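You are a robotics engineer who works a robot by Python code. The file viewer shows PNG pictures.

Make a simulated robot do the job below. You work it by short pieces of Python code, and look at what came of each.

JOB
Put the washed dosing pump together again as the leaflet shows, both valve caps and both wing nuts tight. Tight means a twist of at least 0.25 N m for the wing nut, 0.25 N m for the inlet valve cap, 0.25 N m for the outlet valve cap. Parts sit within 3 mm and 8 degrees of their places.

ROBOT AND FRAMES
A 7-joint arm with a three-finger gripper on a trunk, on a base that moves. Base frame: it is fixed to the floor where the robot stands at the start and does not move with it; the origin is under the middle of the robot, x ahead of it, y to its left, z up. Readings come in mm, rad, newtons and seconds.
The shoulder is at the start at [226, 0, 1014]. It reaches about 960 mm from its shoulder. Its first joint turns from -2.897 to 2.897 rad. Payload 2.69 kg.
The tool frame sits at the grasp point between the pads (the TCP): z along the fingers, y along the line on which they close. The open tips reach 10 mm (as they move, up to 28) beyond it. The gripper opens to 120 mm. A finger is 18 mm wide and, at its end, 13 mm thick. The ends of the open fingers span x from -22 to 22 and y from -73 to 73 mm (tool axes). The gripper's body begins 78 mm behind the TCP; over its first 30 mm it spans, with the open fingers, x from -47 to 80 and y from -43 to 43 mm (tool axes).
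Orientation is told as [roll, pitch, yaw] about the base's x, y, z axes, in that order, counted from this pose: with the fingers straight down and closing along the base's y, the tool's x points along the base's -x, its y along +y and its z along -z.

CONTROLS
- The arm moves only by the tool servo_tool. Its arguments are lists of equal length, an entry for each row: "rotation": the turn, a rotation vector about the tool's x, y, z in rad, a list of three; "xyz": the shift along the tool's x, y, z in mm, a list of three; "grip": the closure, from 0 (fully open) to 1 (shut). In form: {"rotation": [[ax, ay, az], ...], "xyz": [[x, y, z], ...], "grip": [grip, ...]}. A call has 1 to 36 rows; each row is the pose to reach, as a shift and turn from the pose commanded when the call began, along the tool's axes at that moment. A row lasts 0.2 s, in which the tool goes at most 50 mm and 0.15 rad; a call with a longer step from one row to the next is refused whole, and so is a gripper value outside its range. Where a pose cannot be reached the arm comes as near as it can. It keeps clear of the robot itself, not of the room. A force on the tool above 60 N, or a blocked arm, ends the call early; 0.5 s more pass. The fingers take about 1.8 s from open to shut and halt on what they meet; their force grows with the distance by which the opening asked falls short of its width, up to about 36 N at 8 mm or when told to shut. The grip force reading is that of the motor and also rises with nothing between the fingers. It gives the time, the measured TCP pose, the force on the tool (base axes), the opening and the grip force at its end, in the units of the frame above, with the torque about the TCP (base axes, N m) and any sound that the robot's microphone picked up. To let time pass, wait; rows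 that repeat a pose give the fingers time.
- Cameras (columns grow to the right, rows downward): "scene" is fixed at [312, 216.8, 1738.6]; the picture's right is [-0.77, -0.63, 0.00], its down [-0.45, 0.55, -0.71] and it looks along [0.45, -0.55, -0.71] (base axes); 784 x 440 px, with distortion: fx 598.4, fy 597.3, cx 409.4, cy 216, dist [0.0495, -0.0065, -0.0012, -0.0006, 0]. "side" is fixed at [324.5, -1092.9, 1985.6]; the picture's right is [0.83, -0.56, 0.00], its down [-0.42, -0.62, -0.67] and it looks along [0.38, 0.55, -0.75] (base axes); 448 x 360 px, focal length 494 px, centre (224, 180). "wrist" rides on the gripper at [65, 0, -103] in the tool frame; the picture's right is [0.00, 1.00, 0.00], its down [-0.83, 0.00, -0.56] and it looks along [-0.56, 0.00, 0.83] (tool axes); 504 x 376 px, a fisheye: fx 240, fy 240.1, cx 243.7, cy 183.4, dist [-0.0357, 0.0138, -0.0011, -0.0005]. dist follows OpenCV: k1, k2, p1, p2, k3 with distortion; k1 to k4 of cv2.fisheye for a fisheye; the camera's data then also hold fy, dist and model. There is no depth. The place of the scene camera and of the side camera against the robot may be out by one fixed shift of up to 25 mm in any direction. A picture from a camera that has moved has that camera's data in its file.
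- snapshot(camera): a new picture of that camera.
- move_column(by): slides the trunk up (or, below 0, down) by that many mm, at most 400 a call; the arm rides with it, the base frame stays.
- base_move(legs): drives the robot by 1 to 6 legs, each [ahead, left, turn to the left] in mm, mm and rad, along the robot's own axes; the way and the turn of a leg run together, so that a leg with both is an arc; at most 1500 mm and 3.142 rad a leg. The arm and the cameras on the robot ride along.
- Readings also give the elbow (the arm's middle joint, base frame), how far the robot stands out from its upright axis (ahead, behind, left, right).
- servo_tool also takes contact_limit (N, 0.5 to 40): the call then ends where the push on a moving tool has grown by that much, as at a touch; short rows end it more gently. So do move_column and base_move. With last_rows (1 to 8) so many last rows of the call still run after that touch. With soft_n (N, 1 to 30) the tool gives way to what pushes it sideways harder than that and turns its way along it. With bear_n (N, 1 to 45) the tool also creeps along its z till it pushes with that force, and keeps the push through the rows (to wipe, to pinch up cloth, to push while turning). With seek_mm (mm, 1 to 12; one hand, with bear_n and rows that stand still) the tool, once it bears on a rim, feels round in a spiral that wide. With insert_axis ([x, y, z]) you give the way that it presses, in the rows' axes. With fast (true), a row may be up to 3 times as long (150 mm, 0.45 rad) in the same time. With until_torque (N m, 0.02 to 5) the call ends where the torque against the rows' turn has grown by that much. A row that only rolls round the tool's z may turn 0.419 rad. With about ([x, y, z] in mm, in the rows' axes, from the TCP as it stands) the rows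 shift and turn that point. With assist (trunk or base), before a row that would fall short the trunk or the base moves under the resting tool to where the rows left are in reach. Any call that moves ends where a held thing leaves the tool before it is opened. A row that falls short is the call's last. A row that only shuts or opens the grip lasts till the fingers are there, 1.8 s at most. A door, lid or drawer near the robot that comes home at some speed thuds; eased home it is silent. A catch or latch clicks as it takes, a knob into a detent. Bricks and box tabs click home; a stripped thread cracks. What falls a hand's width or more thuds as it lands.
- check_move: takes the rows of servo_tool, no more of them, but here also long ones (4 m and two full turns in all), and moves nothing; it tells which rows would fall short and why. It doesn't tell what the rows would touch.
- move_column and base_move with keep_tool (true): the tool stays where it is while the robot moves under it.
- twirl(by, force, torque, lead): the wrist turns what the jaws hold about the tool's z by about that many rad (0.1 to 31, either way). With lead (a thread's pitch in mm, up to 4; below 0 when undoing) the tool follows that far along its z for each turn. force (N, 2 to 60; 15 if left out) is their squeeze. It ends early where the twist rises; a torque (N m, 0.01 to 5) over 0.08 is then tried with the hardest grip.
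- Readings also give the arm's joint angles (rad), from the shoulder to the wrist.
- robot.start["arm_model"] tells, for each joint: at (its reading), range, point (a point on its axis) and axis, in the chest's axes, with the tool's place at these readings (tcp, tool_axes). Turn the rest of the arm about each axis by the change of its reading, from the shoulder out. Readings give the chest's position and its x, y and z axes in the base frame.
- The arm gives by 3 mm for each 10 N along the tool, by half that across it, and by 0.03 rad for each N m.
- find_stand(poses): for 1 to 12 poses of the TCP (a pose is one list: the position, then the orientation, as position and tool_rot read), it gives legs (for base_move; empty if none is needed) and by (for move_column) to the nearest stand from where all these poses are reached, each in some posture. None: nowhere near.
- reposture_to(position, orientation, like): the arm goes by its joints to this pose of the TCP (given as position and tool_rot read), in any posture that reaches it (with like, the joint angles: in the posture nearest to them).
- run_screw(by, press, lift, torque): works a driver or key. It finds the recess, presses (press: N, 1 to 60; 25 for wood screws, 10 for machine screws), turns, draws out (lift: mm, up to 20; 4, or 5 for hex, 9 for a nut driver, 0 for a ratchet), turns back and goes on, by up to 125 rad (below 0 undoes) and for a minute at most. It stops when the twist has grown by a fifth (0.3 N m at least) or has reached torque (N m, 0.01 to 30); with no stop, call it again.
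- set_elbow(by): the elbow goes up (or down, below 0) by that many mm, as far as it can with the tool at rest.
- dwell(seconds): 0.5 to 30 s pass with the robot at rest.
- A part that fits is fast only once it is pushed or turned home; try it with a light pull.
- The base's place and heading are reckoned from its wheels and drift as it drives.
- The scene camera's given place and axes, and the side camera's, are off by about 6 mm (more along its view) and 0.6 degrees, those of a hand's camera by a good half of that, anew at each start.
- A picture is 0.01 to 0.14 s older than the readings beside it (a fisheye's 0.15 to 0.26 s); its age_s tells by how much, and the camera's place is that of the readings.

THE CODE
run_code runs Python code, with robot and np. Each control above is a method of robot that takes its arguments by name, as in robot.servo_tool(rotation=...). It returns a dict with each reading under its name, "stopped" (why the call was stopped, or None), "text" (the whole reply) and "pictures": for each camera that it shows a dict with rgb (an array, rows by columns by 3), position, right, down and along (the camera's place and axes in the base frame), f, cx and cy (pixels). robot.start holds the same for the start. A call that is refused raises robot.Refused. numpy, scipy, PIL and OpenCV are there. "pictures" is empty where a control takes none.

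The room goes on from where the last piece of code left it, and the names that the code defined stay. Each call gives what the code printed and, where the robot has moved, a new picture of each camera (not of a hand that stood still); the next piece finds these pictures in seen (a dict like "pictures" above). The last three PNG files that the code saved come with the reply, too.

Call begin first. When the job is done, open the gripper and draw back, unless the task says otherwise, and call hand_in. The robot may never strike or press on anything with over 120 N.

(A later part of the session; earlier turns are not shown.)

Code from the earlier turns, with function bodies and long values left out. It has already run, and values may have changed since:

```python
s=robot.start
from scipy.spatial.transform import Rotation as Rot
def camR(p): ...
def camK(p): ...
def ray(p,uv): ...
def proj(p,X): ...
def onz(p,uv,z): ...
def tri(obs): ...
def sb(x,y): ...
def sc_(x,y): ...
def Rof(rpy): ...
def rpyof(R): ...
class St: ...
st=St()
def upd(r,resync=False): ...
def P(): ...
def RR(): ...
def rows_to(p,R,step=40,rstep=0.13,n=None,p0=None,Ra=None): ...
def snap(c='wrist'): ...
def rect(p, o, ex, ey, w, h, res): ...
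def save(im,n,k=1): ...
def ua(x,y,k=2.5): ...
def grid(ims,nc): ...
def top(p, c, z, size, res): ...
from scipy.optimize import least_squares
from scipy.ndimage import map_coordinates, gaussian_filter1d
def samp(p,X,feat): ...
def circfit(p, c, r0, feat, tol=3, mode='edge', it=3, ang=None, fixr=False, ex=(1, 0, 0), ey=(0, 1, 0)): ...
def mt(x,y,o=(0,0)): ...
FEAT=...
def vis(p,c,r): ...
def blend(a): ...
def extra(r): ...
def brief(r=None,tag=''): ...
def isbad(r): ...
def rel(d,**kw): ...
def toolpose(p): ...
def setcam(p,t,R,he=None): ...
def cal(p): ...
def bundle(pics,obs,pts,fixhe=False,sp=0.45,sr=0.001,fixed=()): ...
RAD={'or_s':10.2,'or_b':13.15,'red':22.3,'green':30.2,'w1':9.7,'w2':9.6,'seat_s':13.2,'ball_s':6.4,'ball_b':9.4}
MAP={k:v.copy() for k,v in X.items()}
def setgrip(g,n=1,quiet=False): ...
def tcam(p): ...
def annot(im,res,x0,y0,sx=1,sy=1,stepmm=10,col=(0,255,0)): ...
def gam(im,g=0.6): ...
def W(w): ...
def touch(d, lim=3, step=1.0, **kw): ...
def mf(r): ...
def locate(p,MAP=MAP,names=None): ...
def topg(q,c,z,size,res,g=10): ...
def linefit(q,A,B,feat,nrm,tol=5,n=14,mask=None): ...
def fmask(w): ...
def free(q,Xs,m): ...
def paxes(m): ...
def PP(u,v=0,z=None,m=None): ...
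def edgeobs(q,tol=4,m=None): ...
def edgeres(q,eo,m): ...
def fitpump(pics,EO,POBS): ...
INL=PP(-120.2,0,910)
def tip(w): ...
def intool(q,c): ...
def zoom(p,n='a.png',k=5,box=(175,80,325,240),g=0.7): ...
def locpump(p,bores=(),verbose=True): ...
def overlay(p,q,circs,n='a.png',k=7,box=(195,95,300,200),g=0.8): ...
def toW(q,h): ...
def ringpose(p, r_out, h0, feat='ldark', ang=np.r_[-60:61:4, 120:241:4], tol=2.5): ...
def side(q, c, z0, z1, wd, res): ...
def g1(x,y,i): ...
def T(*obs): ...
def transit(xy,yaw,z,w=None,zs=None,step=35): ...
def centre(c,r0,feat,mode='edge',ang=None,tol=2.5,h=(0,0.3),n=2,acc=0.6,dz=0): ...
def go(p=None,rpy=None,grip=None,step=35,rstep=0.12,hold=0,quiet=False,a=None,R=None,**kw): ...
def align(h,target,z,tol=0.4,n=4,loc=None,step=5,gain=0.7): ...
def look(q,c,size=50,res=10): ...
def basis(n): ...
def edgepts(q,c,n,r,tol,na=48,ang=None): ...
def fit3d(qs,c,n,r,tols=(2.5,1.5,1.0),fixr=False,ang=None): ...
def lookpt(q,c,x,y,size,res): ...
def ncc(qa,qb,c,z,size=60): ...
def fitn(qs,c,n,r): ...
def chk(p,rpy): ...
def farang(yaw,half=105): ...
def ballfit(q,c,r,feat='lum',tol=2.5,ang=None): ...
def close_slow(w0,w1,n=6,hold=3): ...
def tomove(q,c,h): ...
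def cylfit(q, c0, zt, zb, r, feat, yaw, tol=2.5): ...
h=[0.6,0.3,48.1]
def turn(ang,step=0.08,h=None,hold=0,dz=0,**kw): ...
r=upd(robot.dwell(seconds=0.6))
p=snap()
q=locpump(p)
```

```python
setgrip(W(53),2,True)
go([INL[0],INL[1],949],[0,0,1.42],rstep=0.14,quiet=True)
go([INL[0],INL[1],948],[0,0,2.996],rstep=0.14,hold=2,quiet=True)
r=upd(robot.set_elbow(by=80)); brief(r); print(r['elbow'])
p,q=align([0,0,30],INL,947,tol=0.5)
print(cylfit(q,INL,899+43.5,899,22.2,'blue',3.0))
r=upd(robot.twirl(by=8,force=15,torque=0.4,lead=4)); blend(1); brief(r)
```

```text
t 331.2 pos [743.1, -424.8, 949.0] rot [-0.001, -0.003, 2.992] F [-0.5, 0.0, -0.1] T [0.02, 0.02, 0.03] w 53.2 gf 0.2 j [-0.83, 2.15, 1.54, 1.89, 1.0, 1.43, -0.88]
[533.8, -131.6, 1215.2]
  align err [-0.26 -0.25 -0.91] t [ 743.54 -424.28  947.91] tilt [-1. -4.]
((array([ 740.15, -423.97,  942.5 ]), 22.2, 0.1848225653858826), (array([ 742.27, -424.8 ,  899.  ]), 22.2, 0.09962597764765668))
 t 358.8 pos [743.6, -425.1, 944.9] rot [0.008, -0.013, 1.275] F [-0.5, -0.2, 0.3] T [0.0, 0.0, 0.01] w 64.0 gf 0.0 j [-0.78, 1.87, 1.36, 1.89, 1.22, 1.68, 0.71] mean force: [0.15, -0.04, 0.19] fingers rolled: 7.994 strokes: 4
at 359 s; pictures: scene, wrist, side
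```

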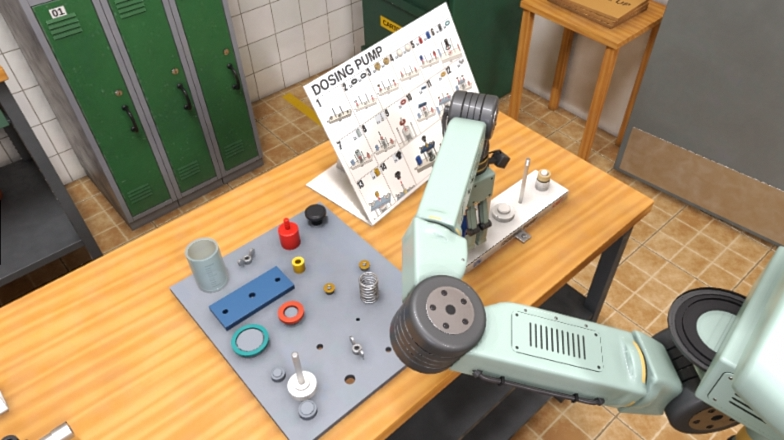

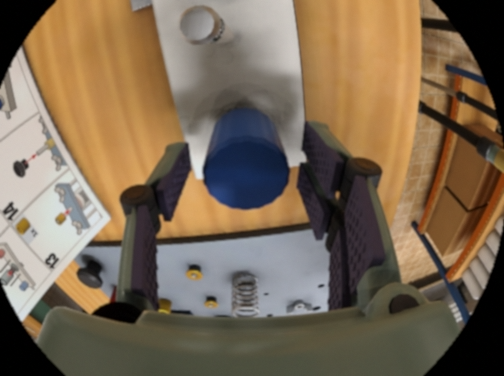

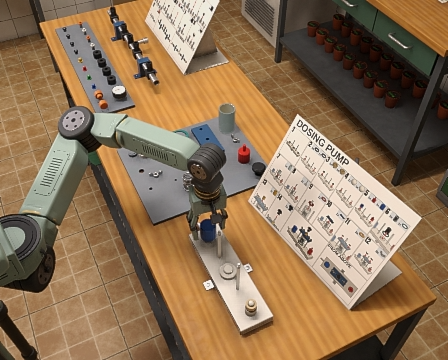

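```python
print(r['text'])
st.grip=W(64)
rel([0,0,45],step=10,quiet=True)
go([INL[0],INL[1],1000],[0,0,-0.146],rstep=0.14,quiet=True)
CV=[]
for pp,rpy in [([INL[0]+20,INL[1],990],[0,0,-0.146]),([INL[0]-75,INL[1]+11,975],[0,-0.25,-0.146]),([INL[0]-75,INL[1]+11,930],[0,-0.5,-0.146])]:
    r=go(pp,rpy,step=15,rstep=0.08,hold=2,quiet=True); CV.append(locpump(snap()))
    if isbad(r): break
save(np.hstack([side(CV[1],INL,870,970,70,8),side(CV[-1],INL,870,970,70,8)]),'a.png')
```

```text
time: 358.8
position: [743.6, -425.1, 944.9]
tool_rot: [0.008, -0.013, 1.275]
wrist_force: [-0.5, -0.2, 0.3]
mean force: [0.15, -0.04, 0.19]
wrist_torque: [0.0, 0.0, 0.01]
gripper_width: 64.0
gripper_force: 0.0
joint angles: [-0.782, 1.874, 1.356, 1.894, 1.216, 1.682, 0.709]
elbow: [570.7, -111.5, 1134.4]
trunk travel left (down, up): [-595.0, 18.0]
robot x, y, heading: [77.2, -330.7, -0.0]
stands out: [716.0, 306.0, 306.0, 306.0]
chest position: [205.6, -329.9, 1017.8]
chest axes: [[1.0, 0.0024, 0.0], [-0.0024, 1.0, 0.0], [0.0, 0.0, 1.0]]
fingers rolled: 7.994
strokes: 4
locpump: edges [28  0  1 10] bores 0 dev [-0.38  0.47 -0.04  0.09  0.12 -0.3 ] res 0.06 t [ 762.93 -423.67  988.19]
locpump: edges [12  0  6  9] bores 0 dev [-0.79 -0.29 -2.56  1.26  0.26 -3.21] res 0.13 t [ 668.35 -412.87  972.33]
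locpump: edges [14  0  0  5] bores 0 dev [-0.15  1.04 -0.32  2.73 -0.05 -1.48] res 0.16 t [ 667.48 -413.08  929.8 ]
at 367 s; pictures: scene, wrist, side, a.png
```

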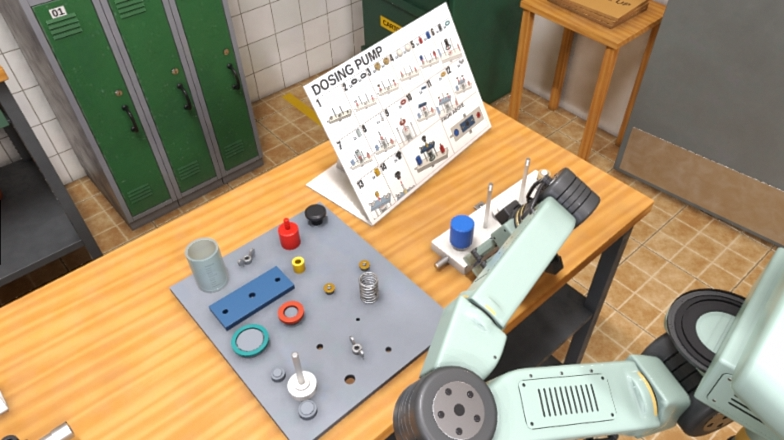

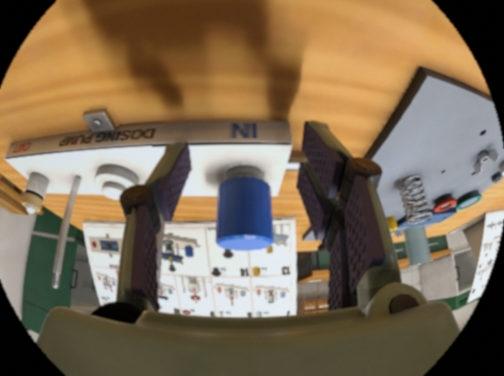

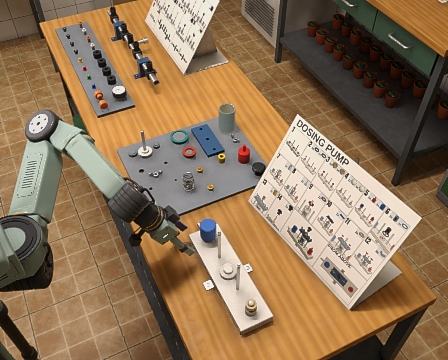

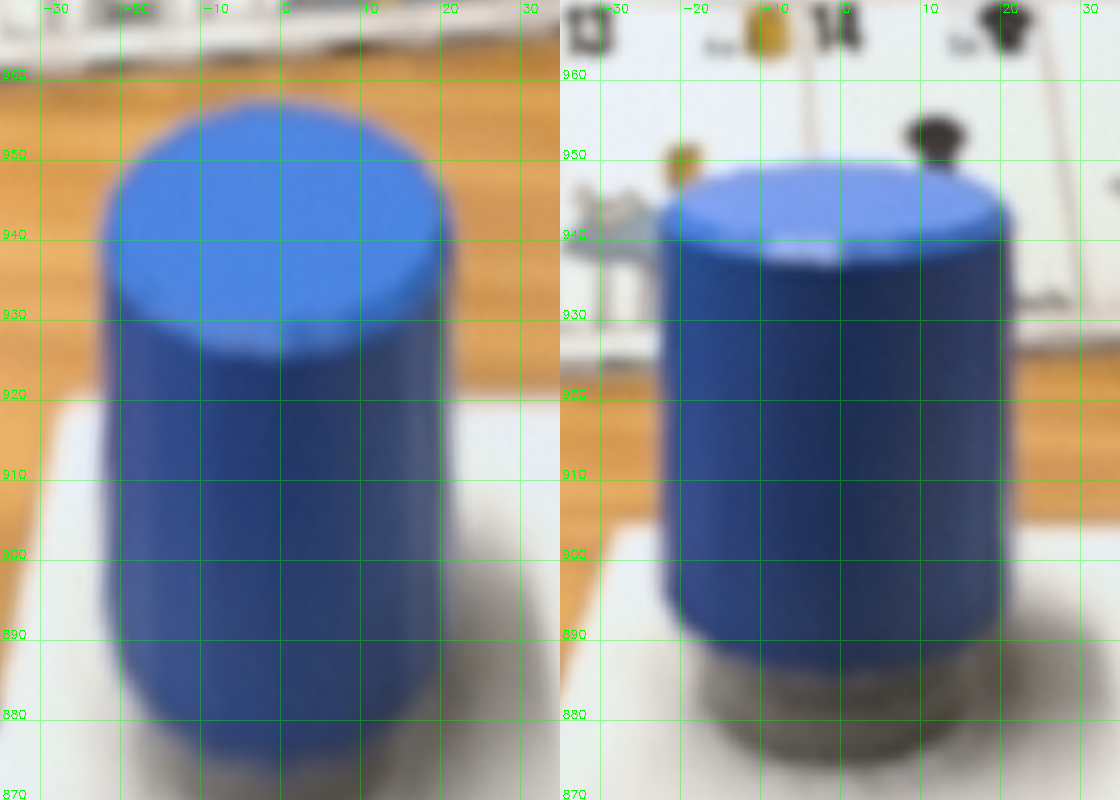

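```python
def rimz(q,c,r,z0,feat,tol=5,half=50):
    # height of the near lower rim of an upright cylinder at c
    d=q['position'][:2]-np.array(c[:2]); a=np.arctan2(d[1],d[0])+np.radians(np.arange(-half,half+1,5.))
    zs=z0+np.arange(-tol-1,tol+1.01,0.1); Xs=np.zeros((len(a),len(zs),3)); Xs[...,0]=c[0]+r*np.cos(a)[:,None]; Xs[...,1]=c[1]+r*np.sin(a)[:,None]; Xs[...,2]=zs
    g=gaussian_filter1d(samp(q,Xs,feat),5,axis=1,order=1,mode='nearest'); z=zs[g[:,10:-10].argmax(1)+10]; return np.median(z).round(2),z.std().round(2)
print([rimz(q,INL,22,899,'blue') for q in CV[1:]])
def back_over(c,z,yaw,w):
    go([st.cp[0],st.cp[1],max(st.cp[2],1000)],step=20,quiet=True)
    go([c[0],c[1],1010],[0,0,-0.146],grip=W(w),step=20,rstep=0.08,quiet=True)
    if abs(yaw+0.146)>0.01: go([c[0],c[1],1010],[0,0,(yaw-0.146)/2],rstep=0.14,quiet=True)
    go([c[0],c[1],z+25],[0,0,yaw],rstep=0.14,step=15,hold=2,quiet=True)
back_over(INL,946,2.996,54)
p,q=align([0,0,30],INL,946,tol=0.5)
r=upd(robot.twirl(by=8,force=15,torque=0.4,lead=3)); blend(1); brief(r)
```

```text
[(np.float64(898.7), np.float64(0.38)), (np.float64(898.2), np.float64(0.22))]
  align err [ -0.27  -0.94 -25.08] t [ 743.45 -423.59  971.08] tilt [-2. -1.]
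  align err [-0.26  0.57 -0.19] t [ 743.42 -425.06  946.19] tilt [-1.  0.]
  align err [-0.36  0.28 -0.41] t [ 743.52 -424.77  946.41] tilt [-1.  0.]
 t 412.2 pos [744.7, -424.1, 944.7] rot [-0.01, 0.002, 1.316] F [0.1, 0.4, -0.3] T [-0.02, 0.01, 0.0] w 63.8 gf 0.2 j [-0.78, 1.8, 1.31, 1.91, 1.27, 1.73, 0.65] mean force: [0.08, 0.04, -0.24] fingers rolled: 7.226 strokes: 5 stopped: the twist at the wrist rose to the torque asked for
at 412 s; pictures: scene, wrist, side
```

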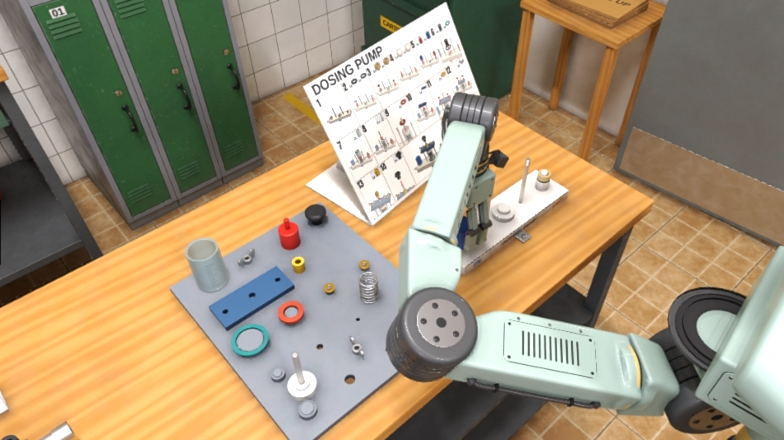

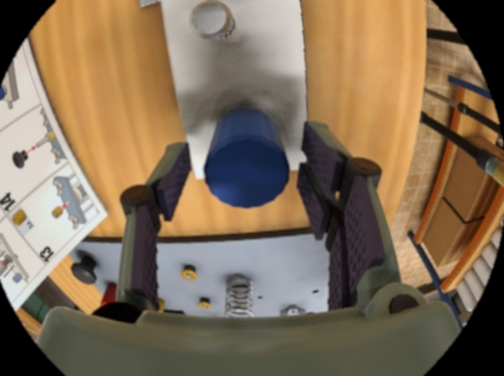

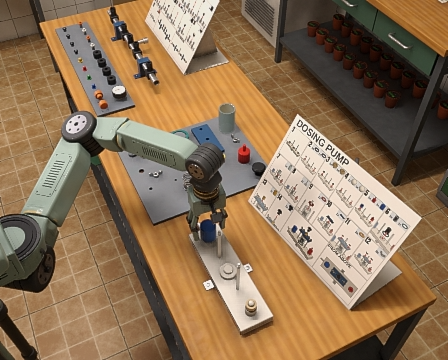

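```python
def mtq(n=4):
    T=[];F=[]
    for i in range(n):
        r=upd(robot.dwell(seconds=0.5)); T.append(r['wrist_torque']); F.append(mf(r))
    return np.mean(T,0),np.mean(F,0)
def proof(tq=0.36,step=0.008,nmax=25,h=(0,0)):
    T0,F0=mtq(3); y0=st.last['tool_rot'][2]; print('start',T0,F0)
    for i in range(nmax):
        r=upd(robot.servo_tool(rotation=[[0,0,step]],xyz=[[0,0,0]],grip=[st.grip],about=[float(h[0]),float(h[1]),0.]))
        T,F=mtq(2); print('  cmd %.3f yaw %.3f Tz %.3f'%(step*(i+1),y0-st.last['tool_rot'][2],T[2]),F,extra(r)[1:] if r['stopped'] else '')
        if T[2]>=tq or r['stopped']: break
    T,F=mtq(4); print('held',T,F); blend(1)
    return T
st.grip=W(64)
go([INL[0],INL[1],943],[0,0,1.42],hold=2,quiet=True)
p,q=align([0,0,30],INL,943,tol=0.5,n=2)
setgrip(W(34),3)
T=proof(0.36)
setgrip(W(56),2)
```

```text
align err [ 2.01  0.11 -0.15] t [ 741.24 -424.51  943.15] tilt [2. 3.]
  align err [ 0.   -0.13  0.66] t [ 743.29 -424.27  942.34] tilt [4. 3.]
 t 415.0 pos [743.5, -424.4, 941.5] rot [0.003, 0.003, 1.425] F [-2.2, 1.1, -0.2] T [-0.03, 0.02, 0.05] w 43.2 gf 30.3 j [-0.78, 1.81, 1.32, 1.9, 1.25, 1.72, 0.54] mean force: [-0.8, 0.08, 0.32]
start [0.01 0.1  0.03] [-1.3  -0.05  0.32]
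  cmd 0.008 yaw 0.007 Tz 0.110 [0.18 0.23 0.1 ] 
  cmd 0.016 yaw 0.013 Tz 0.085 [-1.2   0.2  -3.26] 
  cmd 0.024 yaw 0.021 Tz 0.145 [-2.6  -0.71 -3.71] 
  cmd 0.032 yaw 0.026 Tz 0.155 [-1.44  0.25 -3.59] 
  cmd 0.040 yaw 0.039 Tz 0.140 [-0.73  0.21 -3.58] 
  cmd 0.048 yaw 0.045 Tz 0.115 [-1.27  0.56 -3.89] 
  cmd 0.056 yaw 0.051 Tz 0.165 [-1.17  0.1  -3.63] 
  cmd 0.064 yaw 0.065 Tz 0.205 [-1.5  -0.12 -3.74] 
  cmd 0.072 yaw 0.065 Tz 0.115 [-3.14  2.13  0.17] 
  cmd 0.080 yaw 0.079 Tz 0.150 [-1.34  0.34 -2.45] 
  cmd 0.088 yaw 0.084 Tz 0.120 [-1.58 -0.03 -2.42] 
  cmd 0.096 yaw 0.091 Tz 0.115 [-1.42  3.37 -2.2 ] 
  cmd 0.104 yaw 0.102 Tz 0.150 [-3.69  2.02 -0.17] 
  cmd 0.112 yaw 0.110 Tz 0.150 [-3.18  2.16 -0.22] 
  cmd 0.120 yaw 0.113 Tz 0.140 [-1.61  0.42 -2.2 ] 
  cmd 0.128 yaw 0.129 Tz 0.135 [-1.72 -0.03 -2.62] 
  cmd 0.136 yaw 0.133 Tz 0.150 [-3.77  2.03 -2.53] 
  cmd 0.144 yaw 0.136 Tz 0.155 [-1.47  3.37 -2.43] 
  cmd 0.152 yaw 0.147 Tz 0.165 [-1.68  3.35 -2.6 ] 
  cmd 0.160 yaw 0.156 Tz 0.190 [1.36 2.1  0.07] 
  cmd 0.168 yaw 0.163 Tz 0.145 [-0.16  4.11 -1.56] 
  cmd 0.176 yaw 0.175 Tz 0.170 [-0.3   4.34  0.02] 
  cmd 0.184 yaw 0.177 Tz 0.145 [-0.26  4.12 -1.88] 
  cmd 0.192 yaw 0.188 Tz 0.190 [ 1.77  2.5  -1.75] 
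  cmd 0.200 yaw 0.199 Tz 0.175 [ 1.98  2.3  -2.02] 
held [0.02 0.02 0.15] [ 1.7   2.18 -2.19]
 t 455.7 pos [743.3, -424.5, 943.3] rot [0.0, 0.0, 1.224] F [-0.3, -0.6, -0.8] T [0.0, 0.0, -0.03] w 56.7 gf 0.0 j [-0.77, 1.8, 1.31, 1.9, 1.27, 1.74, 0.74] mean force: [0.22, 0.41, -1.03]
at 456 s; pictures: scene, wrist, side
```

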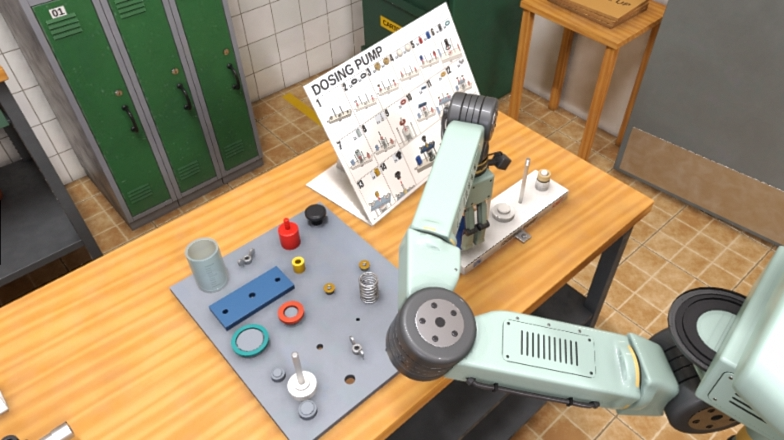

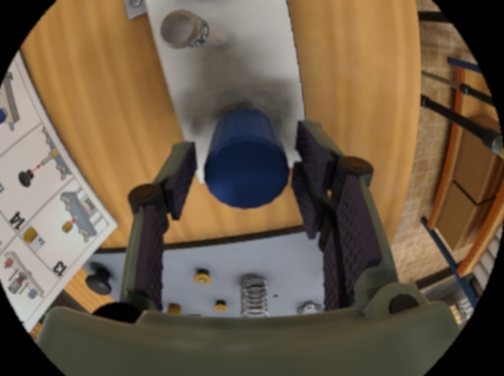

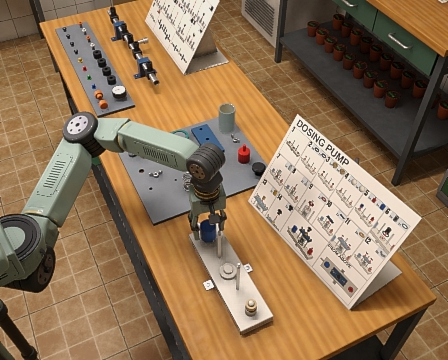

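```python
go([INL[0],INL[1],943],[0,0,1.8],hold=2,quiet=True)
p,q=align([0,0,30],INL,943,tol=0.5,n=2)
setgrip(1.0,3)
def proof(tq=0.36,step=0.04,nmax=20,h=(0,0),pics=None,nrow=2,lead=0):
    y0=st.last['tool_rot'][2]
    for i in range(nmax):
        f=np.arange(1,nrow+1)/nrow
        r=upd(robot.servo_tool(rotation=[[0,0,float(step*a)] for a in f],xyz=[[0,0,float(lead*step*a/6.283)] for a in f],grip=[st.grip]*nrow,about=[float(h[0]),float(h[1]),0.]))
        T,F=mtq(2); print('  cmd %.3f yaw %.3f Tz end %.2f then %.3f'%(step*(i+1),y0-st.last['tool_rot'][2],r['wrist_torque'][2],T[2]),F,st.last['gripper_width'],extra(r) if extra(r) else '')
        if pics is not None: pics.append(snap())
        if T[2]>=tq or isbad(r): break
    T,F=mtq(4); print('held',T,F); blend(1)
    return T
pics=[snap()]
T=proof(0.36,0.05,12,pics=pics,lead=2.5)
save(np.hstack([zoom(pp,None,box=(190,95,300,220)) for pp in (pics[0],pics[len(pics)//2],pics[-1])]),'a.png',5)
```

```text
align err [ 1.1   0.96 -0.79] t [ 741.91 -425.23  943.79] tilt [-4.  7.]
  align err [ 0.25 -0.06 -0.24] t [ 742.76 -424.21  943.24] tilt [-4.  8.]
 t 459.3 pos [742.3, -424.6, 942.7] rot [-0.005, 0.004, 1.799] F [-0.3, -0.4, 0.1] T [0.02, -0.07, 0.0] w 42.7 gf 34.8 j [-0.79, 1.86, 1.35, 1.9, 1.23, 1.67, 0.18] mean force: [0.29, 0.04, -0.04]
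  cmd 0.050 yaw 0.046 Tz end 0.52 then 0.215 [-0.62 -0.69 -0.02] 42.7 
  cmd 0.100 yaw 0.097 Tz end 0.69 then 0.320 [-1.39 -1.15  0.08] 42.7 
  cmd 0.150 yaw 0.148 Tz end 0.63 then 0.315 [-1.12 -0.64 -0.12] 42.7 
  cmd 0.200 yaw 0.197 Tz end 0.58 then 0.265 [-0.78 -0.68 -0.01] 42.7 
  cmd 0.250 yaw 0.239 Tz end 0.63 then 0.285 [-0.88 -0.81 -0.34] 42.7 
  cmd 0.300 yaw 0.297 Tz end 0.26 then 0.200 [-2.24  0.04 -2.79] 42.7 
  cmd 0.350 yaw 0.343 Tz end 0.53 then 0.270 [-2.1  -0.36 -2.96] 42.7 
  cmd 0.400 yaw 0.395 Tz end 0.53 then 0.300 [-3.25 -1.15 -0.24] 42.7 
  cmd 0.450 yaw 0.441 Tz end 0.60 then 0.270 [-2.04 -0.92 -0.1 ] 42.7 
  cmd 0.500 yaw 0.493 Tz end 0.51 then 0.295 [-2.55 -2.98 -0.11] 42.7 
  cmd 0.550 yaw 0.543 Tz end 0.54 then 0.305 [-2.2  -3.99  0.16] 42.6 
  cmd 0.600 yaw 0.592 Tz end 0.54 then 0.300 [-2.43 -4.14 -0.6 ] 42.6 
held [-0.18 -0.15  0.21] [-2.07 -4.25 -0.49]
at 482 s; pictures: scene, wrist, side, a.png
```

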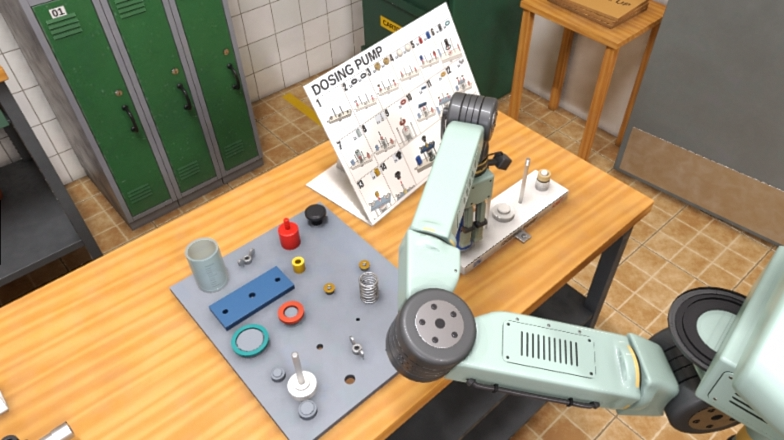

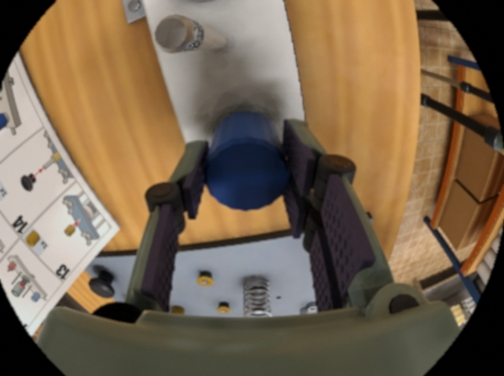

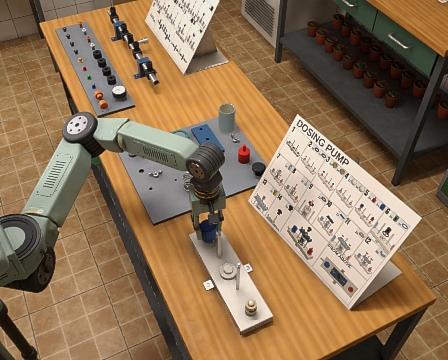

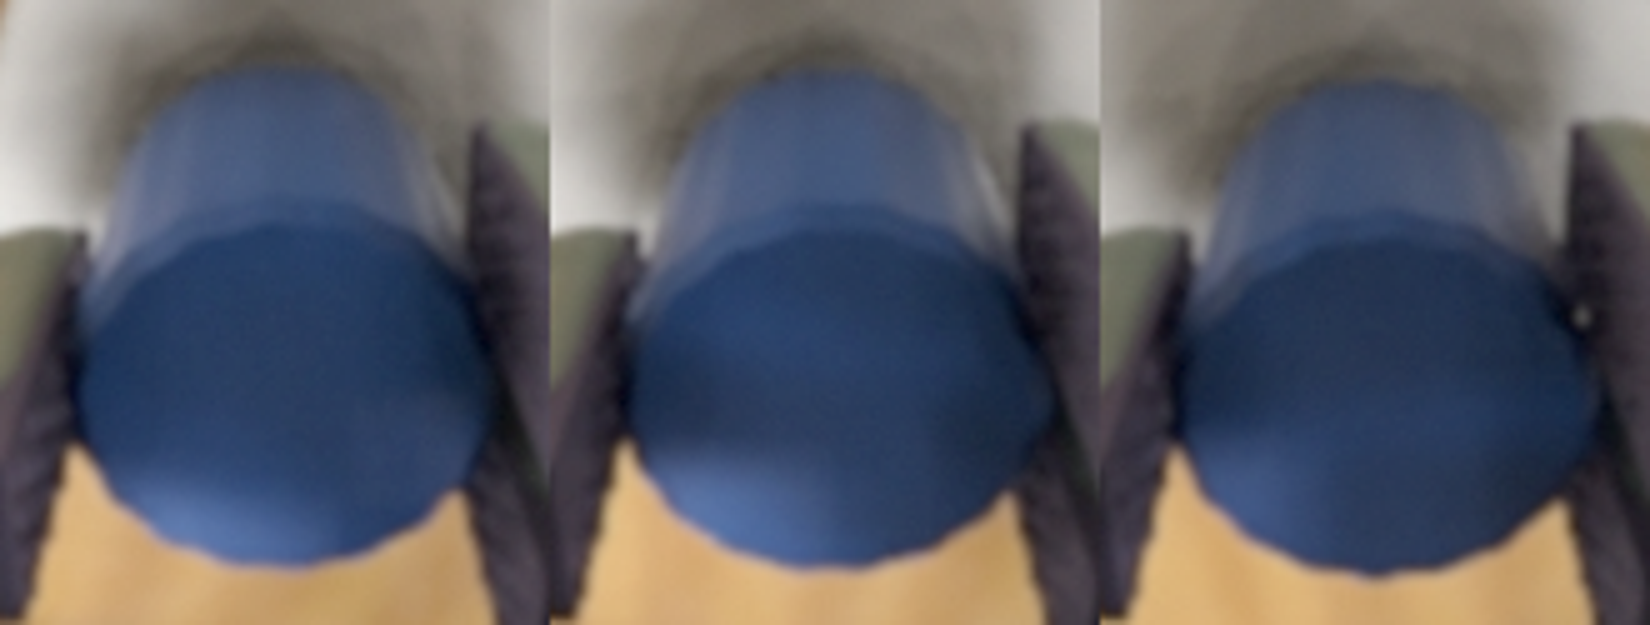

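```python
setgrip(W(56),2,True)
def facet(p,zt,r,Ns=range(10,33),feat='blue',half=48):
    tq=tcam(p); ang=np.arange(180-half,180+half+.1,1.5); c,rr,e=circfit(tq,[0,0.3,zt],r,feat,tol=3,ang=ang,fixr=True)
    a=np.radians(ang); rs=r+np.arange(-3,3.01,0.02); u=np.c_[np.cos(a),np.sin(a),0*a]
    v=samp(tq,c+u[:,None,:]*rs[None,:,None],feat); g=-gaussian_filter1d(v,20,axis=1,order=1,mode='nearest'); R=rs[g[:,50:-50].argmax(1)+50]
    R=R-np.polyval(np.polyfit(a,R,3),a)
    return {N:(R*np.exp(-1j*N*a)).mean()*2 for N in Ns}
fs=[facet(pp,0,21.5) for pp in pics]
amp={N:np.mean([abs(f[N]) for f in fs]) for N in fs[0]}; N=max(amp,key=amp.get); print(N,{k:round(v,2) for k,v in amp.items()})
ph=np.unwrap([np.angle(f[N]) for f in fs])/N; print('cap turn against the hand',np.round(-(ph-ph[0]),3).tolist())
```

```text
18 {10: np.float64(0.05), 11: np.float64(0.05), 12: np.float64(0.05), 13: np.float64(0.05), 14: np.float64(0.05), 15: np.float64(0.07), 16: np.float64(0.12), 17: np.float64(0.18), 18: np.float64(0.2), 19: np.float64(0.19), 20: np.float64(0.14), 21: np.float64(0.07), 22: np.float64(0.03), 23: np.float64(0.04), 24: np.float64(0.04), 25: np.float64(0.04), 26: np.float64(0.03), 27: np.float64(0.03), 28: np.float64(0.02), 29: np.float64(0.02), 30: np.float64(0.03), 31: np.float64(0.03), 32: np.float64(0.03)}
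cap turn against the hand [-0.0, -0.018, -0.028, -0.03, -0.045, -0.067, -0.074, -0.096, -0.144, -0.154, -0.186, -0.219, -0.237]
at 484 s; pictures: scene, wrist, side
```

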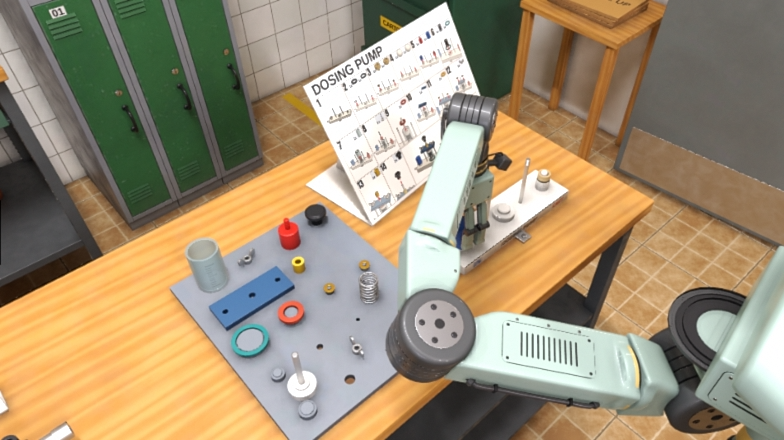

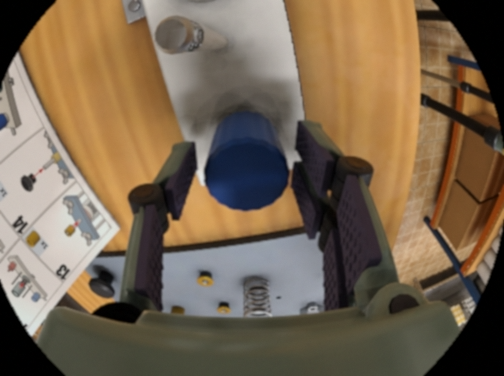

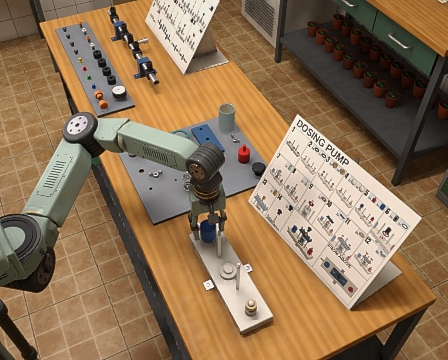

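```python
L=[(l['time'],l['wrist_torque'][2]) for l in st.log if 415<l['time']<483]
print([f'{t:.1f}:{z:.2f}' for t,z in L])
rel([0,0,55],step=12,quiet=True)
go([INL[0],INL[1],1000],[0,0,-0.146],rstep=0.14,quiet=True)
go([INL[0]-75,INL[1]+11,975],[0,-0.25,-0.146],step=15,rstep=0.08,quiet=True)
go([INL[0]-75,INL[1]+11,930],[0,-0.5,-0.146],step=15,rstep=0.08,hold=2,quiet=True); q=locpump(snap())
print(rimz(q,INL,22,896,'blue'))
save(side(q,INL,870,970,70,6),'a.png')
```

```text
['415.5:0.02', '416.0:0.03', '416.5:0.05', '416.9:0.10', '417.4:0.10', '417.9:0.12', '418.9:0.17', '419.4:0.11', '419.9:0.06', '420.3:0.13', '420.8:0.16', '421.3:0.13', '421.6:0.26', '422.1:0.16', '422.6:0.15', '423.1:0.29', '423.6:0.15', '424.1:0.13', '424.3:0.25', '424.8:0.14', '425.3:0.09', '425.6:0.27', '426.1:0.19', '426.6:0.14', '427.2:0.28', '427.7:0.23', '428.2:0.18', '428.5:0.11', '429.0:0.14', '429.5:0.09', '430.0:0.30', '430.5:0.18', '431.0:0.12', '431.4:0.25', '431.9:0.14', '432.4:0.10', '433.0:0.22', '433.5:0.13', '434.0:0.10', '434.5:0.31', '435.0:0.16', '435.5:0.14', '435.9:0.18', '436.4:0.17', '436.9:0.13', '437.2:0.31', '437.7:0.15', '438.2:0.13', '438.8:0.36', '439.3:0.20', '439.8:0.07', '440.4:0.23', '440.9:0.19', '441.4:0.11', '441.6:0.26', '442.1:0.15', '442.6:0.16', '443.0:0.30', '443.5:0.16', '444.0:0.17', '444.4:0.29', '444.9:0.21', '445.4:0.17', '445.7:0.19', '446.2:0.16', '446.7:0.13', '447.2:0.36', '447.7:0.19', '448.2:0.15', '448.5:0.14', '449.0:0.16', '449.5:0.13', '449.9:0.34', '450.4:0.21', '450.9:0.17', '451.3:0.35', '451.8:0.18', '452.3:0.17', '452.8:0.15', '453.3:0.14', '453.8:0.13', '454.3:0.17', '455.7:-0.03', '457.2:-0.02', '457.9:-0.02', '459.3:0.00', '460.1:0.52', '460.6:0.25', '461.1:0.18', '461.7:0.69', '462.2:0.39', '462.7:0.25', '463.4:0.63', '463.9:0.41',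 '464.4:0.22', '465.1:0.58', '465.6:0.30', '466.1:0.23', '466.6:0.63', '467.1:0.31', '467.6:0.26', '469.0:0.26', '469.5:0.21', '470.0:0.19', '470.7:0.53', '471.2:0.30', '471.7:0.24', '472.4:0.53', '472.9:0.33', '473.4:0.27', '473.9:0.60', '474.4:0.30', '474.9:0.24', '475.6:0.51', '476.1:0.30', '476.6:0.29', '477.2:0.54', '477.7:0.32', '478.2:0.29', '478.8:0.54', '479.3:0.32', '479.8:0.28', '480.3:0.21', '480.8:0.25', '481.3:0.22', '481.8:0.18']
locpump: edges [0 0 0 2] bores 0 dev [-0.07 -0.57 -0.16 -0.07  0.06 -0.61] res 0.08 t [ 668.94 -412.62  931.3 ]
(np.float64(897.4), np.float64(0.31))
at 491 s; pictures: scene, wrist, side, a.png
```

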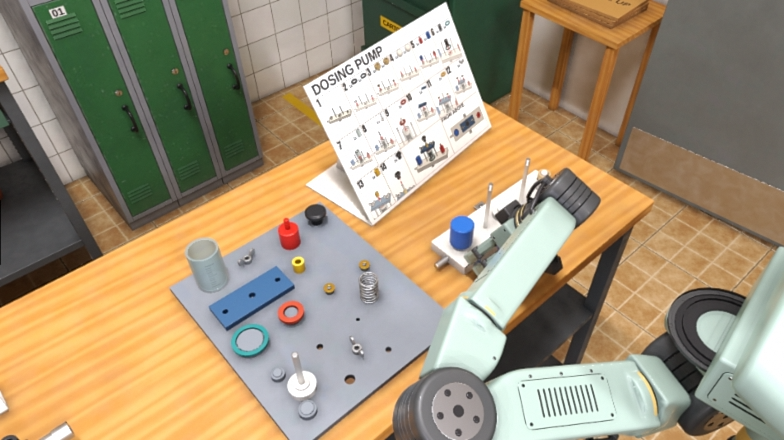

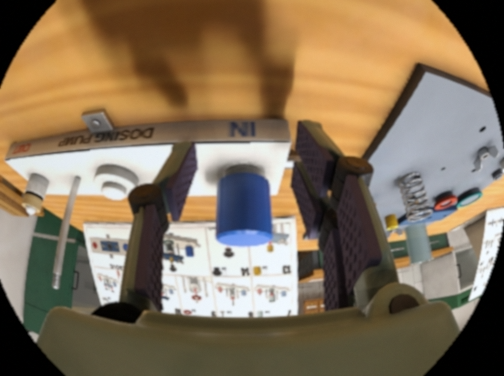

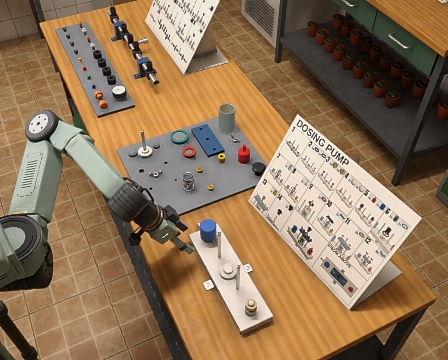

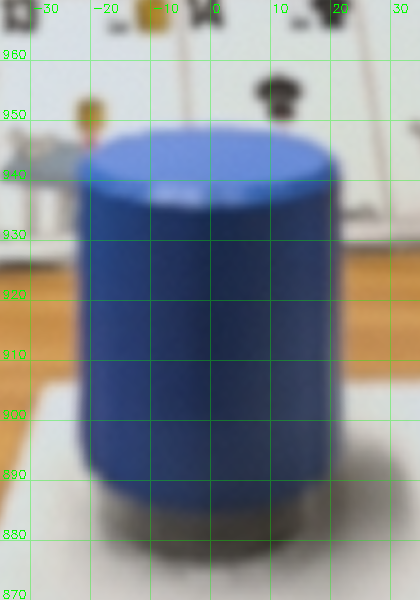

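```python
back_over(INL,943,2.2,56)
p,q=align([0,0,30],INL,943,tol=0.5,n=3)
setgrip(1.0,3,True)
pics=[snap()]; y0=st.last['tool_rot'][2]
for i in range(6):
    r=turn(0.1,0.025,[0,0,0]); pics.append(snap())
    if isbad(r) or r['wrist_torque'][2]>0.75 or extra(r): break
setgrip(W(56),2,True)
fs=[facet(pp,0,21.5,Ns=[18]) for pp in pics]; ph=np.unwrap([np.angle(f[18]) for f in fs])/18
print('cap against hand',np.round(-(ph-ph[0]),3).tolist(),[round(abs(f[18]),2) for f in fs])
```

```text
align err [  0.07   0.39 -24.51] t [ 743.16 -425.03  967.51] tilt [-2. -6.]
  align err [0.25 0.47 0.16] t [ 742.99 -425.1   942.84] tilt [-1. -6.]
  align err [-0.09  0.34  0.75] t [ 743.33 -424.97  942.25] tilt [-1. -6.]
 t 502.9 pos [743.8, -423.0, 942.0] rot [-0.005, -0.004, 2.116] F [0.1, 1.3, 1.1] T [0.1, -0.01, 0.48] w 43.0 gf 33.5 j [-0.8, 1.91, 1.39, 1.9, 1.19, 1.63, -0.12]
 t 504.5 pos [744.2, -423.3, 942.1] rot [-0.004, -0.001, 2.007] F [-0.9, -1.0, 0.5] T [0.12, -0.26, 0.38] w 43.0 gf 32.8 j [-0.8, 1.9, 1.38, 1.9, 1.2, 1.64, -0.01]
 t 505.6 pos [743.1, -424.5, 942.3] rot [-0.003, 0.001, 1.915] F [0.4, -3.0, -2.9] T [0.04, -0.2, 0.47] w 43.0 gf 34.0 j [-0.8, 1.89, 1.37, 1.9, 1.21, 1.65, 0.07]
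 t 506.6 pos [743.9, -425.4, 942.0] rot [-0.007, -0.005, 1.814] F [0.0, -3.1, -0.9] T [0.02, -0.13, 0.49] w 43.0 gf 33.4 j [-0.79, 1.88, 1.36, 1.9, 1.22, 1.66, 0.17]
 t 507.6 pos [743.7, -425.9, 942.2] rot [-0.007, 0.001, 1.715] F [2.8, -4.9, -0.8] T [0.02, -0.31, 0.48] w 42.5 gf 33.4 j [-0.79, 1.86, 1.35, 1.91, 1.23, 1.67, 0.26]
 t 508.6 pos [743.8, -426.8, 943.9] rot [-0.007, 0.003, 1.621] F [0.4, -6.1, -0.2] T [0.05, -0.25, 0.57] w 42.5 gf 32.7 j [-0.79, 1.85, 1.34, 1.91, 1.23, 1.68, 0.35]
cap against hand [-0.0, -0.068, -0.132, -0.18, -0.255, -0.342, -0.419] [np.float64(0.21), np.float64(0.17), np.float64(0.23), np.float64(0.21), np.float64(0.18), np.float64(0.23), np.float64(0.18)]
at 510 s; pictures: scene, wrist, side
```

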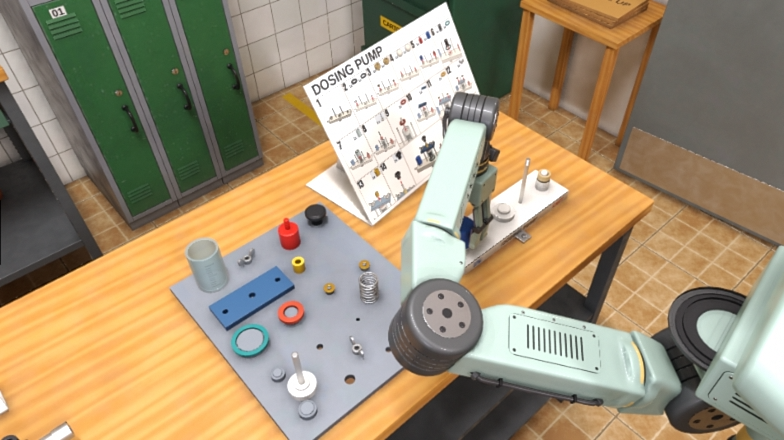

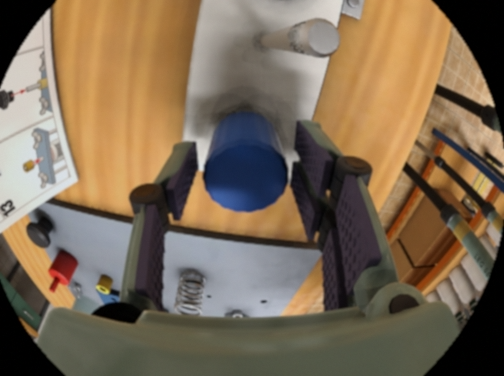

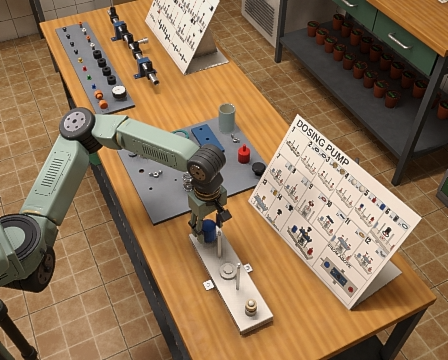

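```python
rel([0,0,60],step=12,quiet=True)
go([INL[0]+20,INL[1]+60,1030],[0,0,1.62],quiet=True)
for pp in ([1007.5,-230.7,920],[1007.5,-230.7,985],[1008.5,-304.5,905],[1026,-149,905],[1030,-86,970],[1030,-86,1020]):
    chk(pp,[0,0,1.6])
far=[[1007.5,-230.7,985,0,0,1.6],[1026,-149,950,0,0,1.6],[1030,-86,1020,0,0,1.6],[725,-543,1130,0,0,1.42],[708,-662,950,0,0,1.42],[733,-492,1070,0,0,1.42]]
print(robot.find_stand(poses=far)['text'])
```

```text
[1007.5 -230.7  920. ] [0, 0, 1.6] every row is in reach
[1007.5 -230.7  985. ] [0, 0, 1.6] would fall short: row 8 (row 8: the arm is stretched; short by 19.0 mm and 0.0 rad; no clear posture reaches the last pose from here; it does with the base 100.0 mm ahead and 0.0 to the left; it does with the tool turned by [0.0, -0.524, 0.0] rad about the base axes; with assist the robot looks for a place from which the rows are in reach)
[1008.5 -304.5  905. ] [0, 0, 1.6] every row is in reach
[1026 -149  905] [0, 0, 1.6] would fall short: row 9, 10 (row 9: the arm is stretched; short by 4.0 mm and 0.0 rad; no clear posture reaches the last pose from here; it does with the base 100.0 mm ahead and 0.0 to the left; it does with the tool turned by [0.0, -0.524, 0.0] rad about the base axes; with assist the robot looks for a place from which the rows are in reach)
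[1030  -86  970] [0, 0, 1.6] would fall short: row 8, 9, 10 (row 8: the arm is stretched; short by 6.0 mm and 0.0 rad; no clear posture reaches the last pose from here; it does with the base 200.0 mm ahead and 0.0 to the left; with assist the robot looks for a place from which the rows are in reach)
[1030  -86 1020] [0, 0, 1.6] would fall short: row 8, 9, 10 (row 8: the arm is stretched; short by 20.0 mm and 0.0 rad; no clear posture reaches the last pose from here; it does with the base 200.0 mm ahead and 0.0 to the left; with assist the robot looks for a place from which the rows are in reach)
legs: [[225.0, 225.0, 0.0], [0.0, 0.0, -0.262]]
by: 0.0
at 513 s; pictures: scene, wrist, side
```

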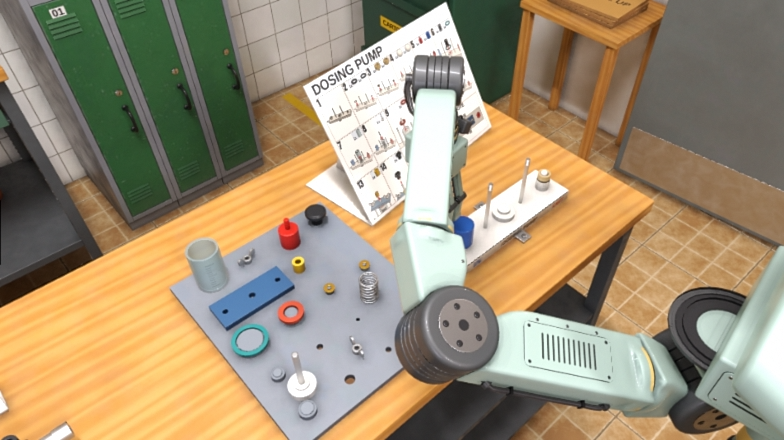

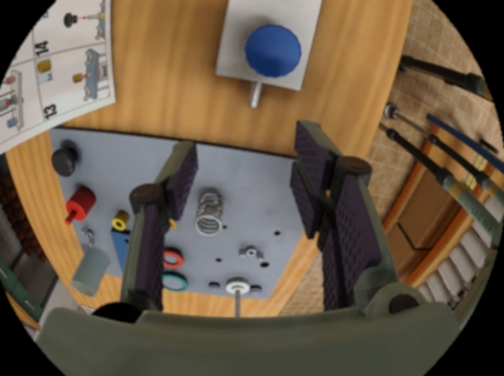

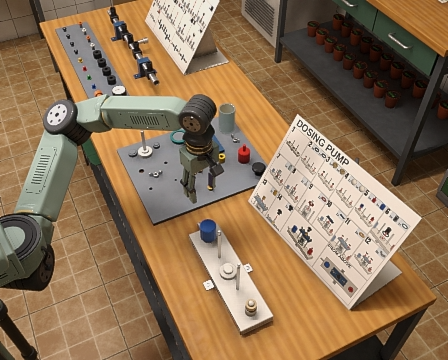

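```python
AM=s['arm_model']
def fk(j):
    p=np.array(AM['tcp'],float); R=np.array(AM['tool_axes'],float).T; pts_=np.array(AM['point'],float)
    for i in range(6,-1,-1):
        a=np.array(AM['axis'][i]); M=Rot.from_rotvec(a/np.linalg.norm(a)*(j[i]-AM['at'][i])).as_matrix(); o=np.array(AM['point'][i])
        p=o+M@(p-o); R=M@R; pts_[i+1:]=o+(pts_[i+1:]-o)@M.T
    return p,R,pts_
l=st.last; pp,Rr,_=fk(l['joint angles']); print(pp+l['chest position'],l['position'])
lo,hi=np.array(AM['range']).T
def ik(p,yaw,chest,j0):
    Rt=Rof([0,0,yaw]); mid=(lo+hi)/2; half=(hi-lo)/2
    def f(j):
        a,R,_=fk(j); return np.r_[a+chest-p,300*Rot.from_matrix(R@Rt.T).as_rotvec(),0.3*((j-mid)/half)**6]
    so=least_squares(f,np.clip(j0,lo+.01,hi-.01),bounds=(lo,hi),max_nfev=80); return so.x,np.linalg.norm(so.fun[:6])
j0=np.array(l['joint angles'])
tests={'barrel':([1030,-86,1010],1.6),'nut2':([1026,-149,950],1.6),'red':([1007,-230,985],1.6),'cen1110':([725,-543,1110],1.42),'out':([708,-662,1000],3.0),'rod1':([733,-492,1075],1.42),'rod2':([718,-595,1075],1.42),'piston':([760,-30,1060],1.5)}
for dx,dy in ((60,130),(100,60),(90,110),(120,120)):
    ch=np.array([205+dx,-330+dy,1030.]); print(dx,dy)
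    for k,(pp,yw) in tests.items():
        j,e=ik(np.array(pp,float),yw,ch,j0); print('   ',k,round(e,1),j.round(2))
```

```text
[ 764.74 -364.53 1030.79] [765.3, -363.5, 1031.1]
60 130
    barrel 0.0 [-0.48  1.94  1.72  0.61  1.24  1.79  1.41]
    nut2 0.0 [-0.53  1.87  1.65  0.88  1.29  1.69  1.18]
    red 0.0 [-0.46  1.91  1.59  0.97  1.28  1.74  1.01]
    cen1110 0.0 [-0.07  2.06  1.25  1.44  1.1   1.92  0.19]
    out 0.0 [ 0.23  1.92  1.46  1.33  1.25  1.76 -1.46]
    rod1 0.0 [-0.25  2.01  1.23  1.62  1.1   1.86  0.2 ]
    rod2 0.0 [0.06 2.01 1.33 1.38 1.16 1.87 0.16]
    piston 0.0 [-1.42  1.98  1.18  1.79  1.07  1.83  1.12]
100 60
    barrel 0.0 [-0.73  1.94  1.62  0.84  1.26  1.78  1.41]
    nut2 0.0 [-0.76  1.87  1.59  1.1   1.3   1.69  1.19]
    red 0.0 [-0.7   1.91  1.52  1.21  1.27  1.74  1.  ]
    cen1110 0.0 [-0.3   2.05  1.11  1.71  1.    1.91  0.1 ]
    out 0.0 [ 0.02  1.92  1.35  1.67  1.2   1.75 -1.61]
    rod1 0.0 [-0.48  2.    1.1   1.87  1.    1.85  0.15]
    rod2 0.0 [-0.15  2.    1.2   1.69  1.08  1.86  0.03]
    piston 0.0 [-1.61  1.98  1.17  1.8   1.06  1.83  1.3 ]
90 110
    barrel 0.0 [-0.66  1.94  1.61  0.86  1.26  1.78  1.32]
    nut2 0.0 [-0.67  1.87  1.59  1.08  1.3   1.69  1.12]
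    red 0.0 [-0.59  1.91  1.53  1.16  1.27  1.74  0.94]
    cen1110 0.0 [-0.14  2.05  1.18  1.57  1.06  1.91  0.1 ]
    out 0.0 [ 0.16  1.92  1.41  1.48  1.23  1.75 -1.56]
    rod1 0.0 [-0.32  2.    1.17  1.75  1.05  1.85  0.13]
    rod2 0.0 [-0.    2.01  1.27  1.53  1.13  1.86  0.06]
    piston 0.0 [-1.53  1.98  1.15  1.85  1.04  1.83  1.16]
120 120
    barrel 0.0 [-0.78  1.94  1.53  1.08  1.26  1.78  1.2 ]
    nut2 0.0 [-0.75  1.87  1.54  1.26  1.3   1.68  1.02]
    red 0.0 [-0.66  1.91  1.48  1.32  1.26  1.73  0.85]
    cen1110 0.0 [-0.11  2.05  1.16  1.62  1.04  1.91  0.02]
    out 0.0 [ 0.2   1.92  1.4   1.52  1.22  1.75 -1.64]
    rod1 0.0 [-0.29  2.    1.14  1.8   1.03  1.85  0.04]
    rod2 0.0 [ 0.03  2.01  1.25  1.57  1.11  1.86 -0.02]
    piston 0.0 [-1.6   1.98  1.09  1.95  1.    1.82  1.12]
at 513 s; pictures: none, as the robot has not moved
```

```python
st.TR=np.eye(3); st.Tt=np.zeros(3)
def P(): return st.TR@np.array(st.last['position'],float)+st.Tt
def RR(): return st.TR@Rof(st.last['tool_rot'])
def snap(c='wrist'):
    r=robot.snapshot(camera=c); p=dict(r['pictures'][c])
    if c=='wrist':
        p['position']=st.TR@np.array(p['position'])+st.Tt
        for k in ('right','down','along'): p[k]=st.TR@np.array(p[k])
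    p['tcp']=P(); p['R']=RR(); p['w']=st.last['gripper_width']; return p
go([740,-400,1060],[0,0,1.42],grip=W(100),quiet=True)
r=upd(robot.base_move(legs=[[100,110,0]])); blend(1); brief(r); print(r['robot x, y, heading'],r['chest position'])
RV=[]
for pp,rpy in [([830,-220,1030],[0,0,1.42]),([880,-200,1020],[0,0,0.3]),([770,-450,1050],[0,0,-0.146]),([730,-560,1050],[0,0,1.42]),([700,-620,1050],[0,0,3.0])]:
    r=go(pp,rpy,step=30,hold=2,quiet=True); RV.append(snap()); assert not isbad(r)
for p in RV[2:]: q=locpump(p)
for p in RV[:2]:
    q=cal(p)
    for k in ('red','green','w1','w2'):
        if vis(q,MAP[k],RAD[k]):
            cc,rr,e=circfit(q,MAP[k],RAD[k],FEAT[k][2],tol=4,it=4); print(k,cc-MAP[k],round(rr,2),round(e,2))
```

```text
t 515.4 pos [839.3, -289.2, 1059.3] rot [0.003, -0.002, 1.407] F [-0.1, -0.2, -0.1] T [0.0, 0.02, 0.01] w 99.9 gf 0.0 j [-0.81, 1.96, 1.15, 1.74, 1.1, 1.89, 0.65]
[176.7, -224.0, 0.003] [303.9, -218.9, 1018.8]
locpump: edges [41 40  7 10] bores 0 dev [ 0.99 -0.67  0.38  3.56 -0.95 -1.22] res 0.17 t [ 769.14 -450.81 1050.74]
locpump: edges [37 37  0  5] bores 0 dev [ 0.25 -0.71  0.02 -0.32 -0.09  0.89] res 0.08 t [ 730.39 -559.23 1048.98]
locpump: edges [ 0 41 14  4] bores 0 dev [ 0.55 -1.29 -1.4  -0.78 -0.08  0.22] res 0.08 t [ 699.79 -621.46 1050.5 ]
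red [-0.82 -1.44  0.  ] 22.54 0.25
green [-0.88 -1.3   0.  ] 30.79 0.42
w1 [-0.73 -1.36  0.  ] 10.74 0.1
w2 [-0.53 -0.92  0.  ] 10.12 0.1
red [-1.8   0.84  0.  ] 22.34 0.15
w1 [-1.25  1.2   0.  ] 9.68 0.09
w2 [-1.34  1.41  0.  ] 9.86 0.0
at 528 s; pictures: scene, wrist, side
```

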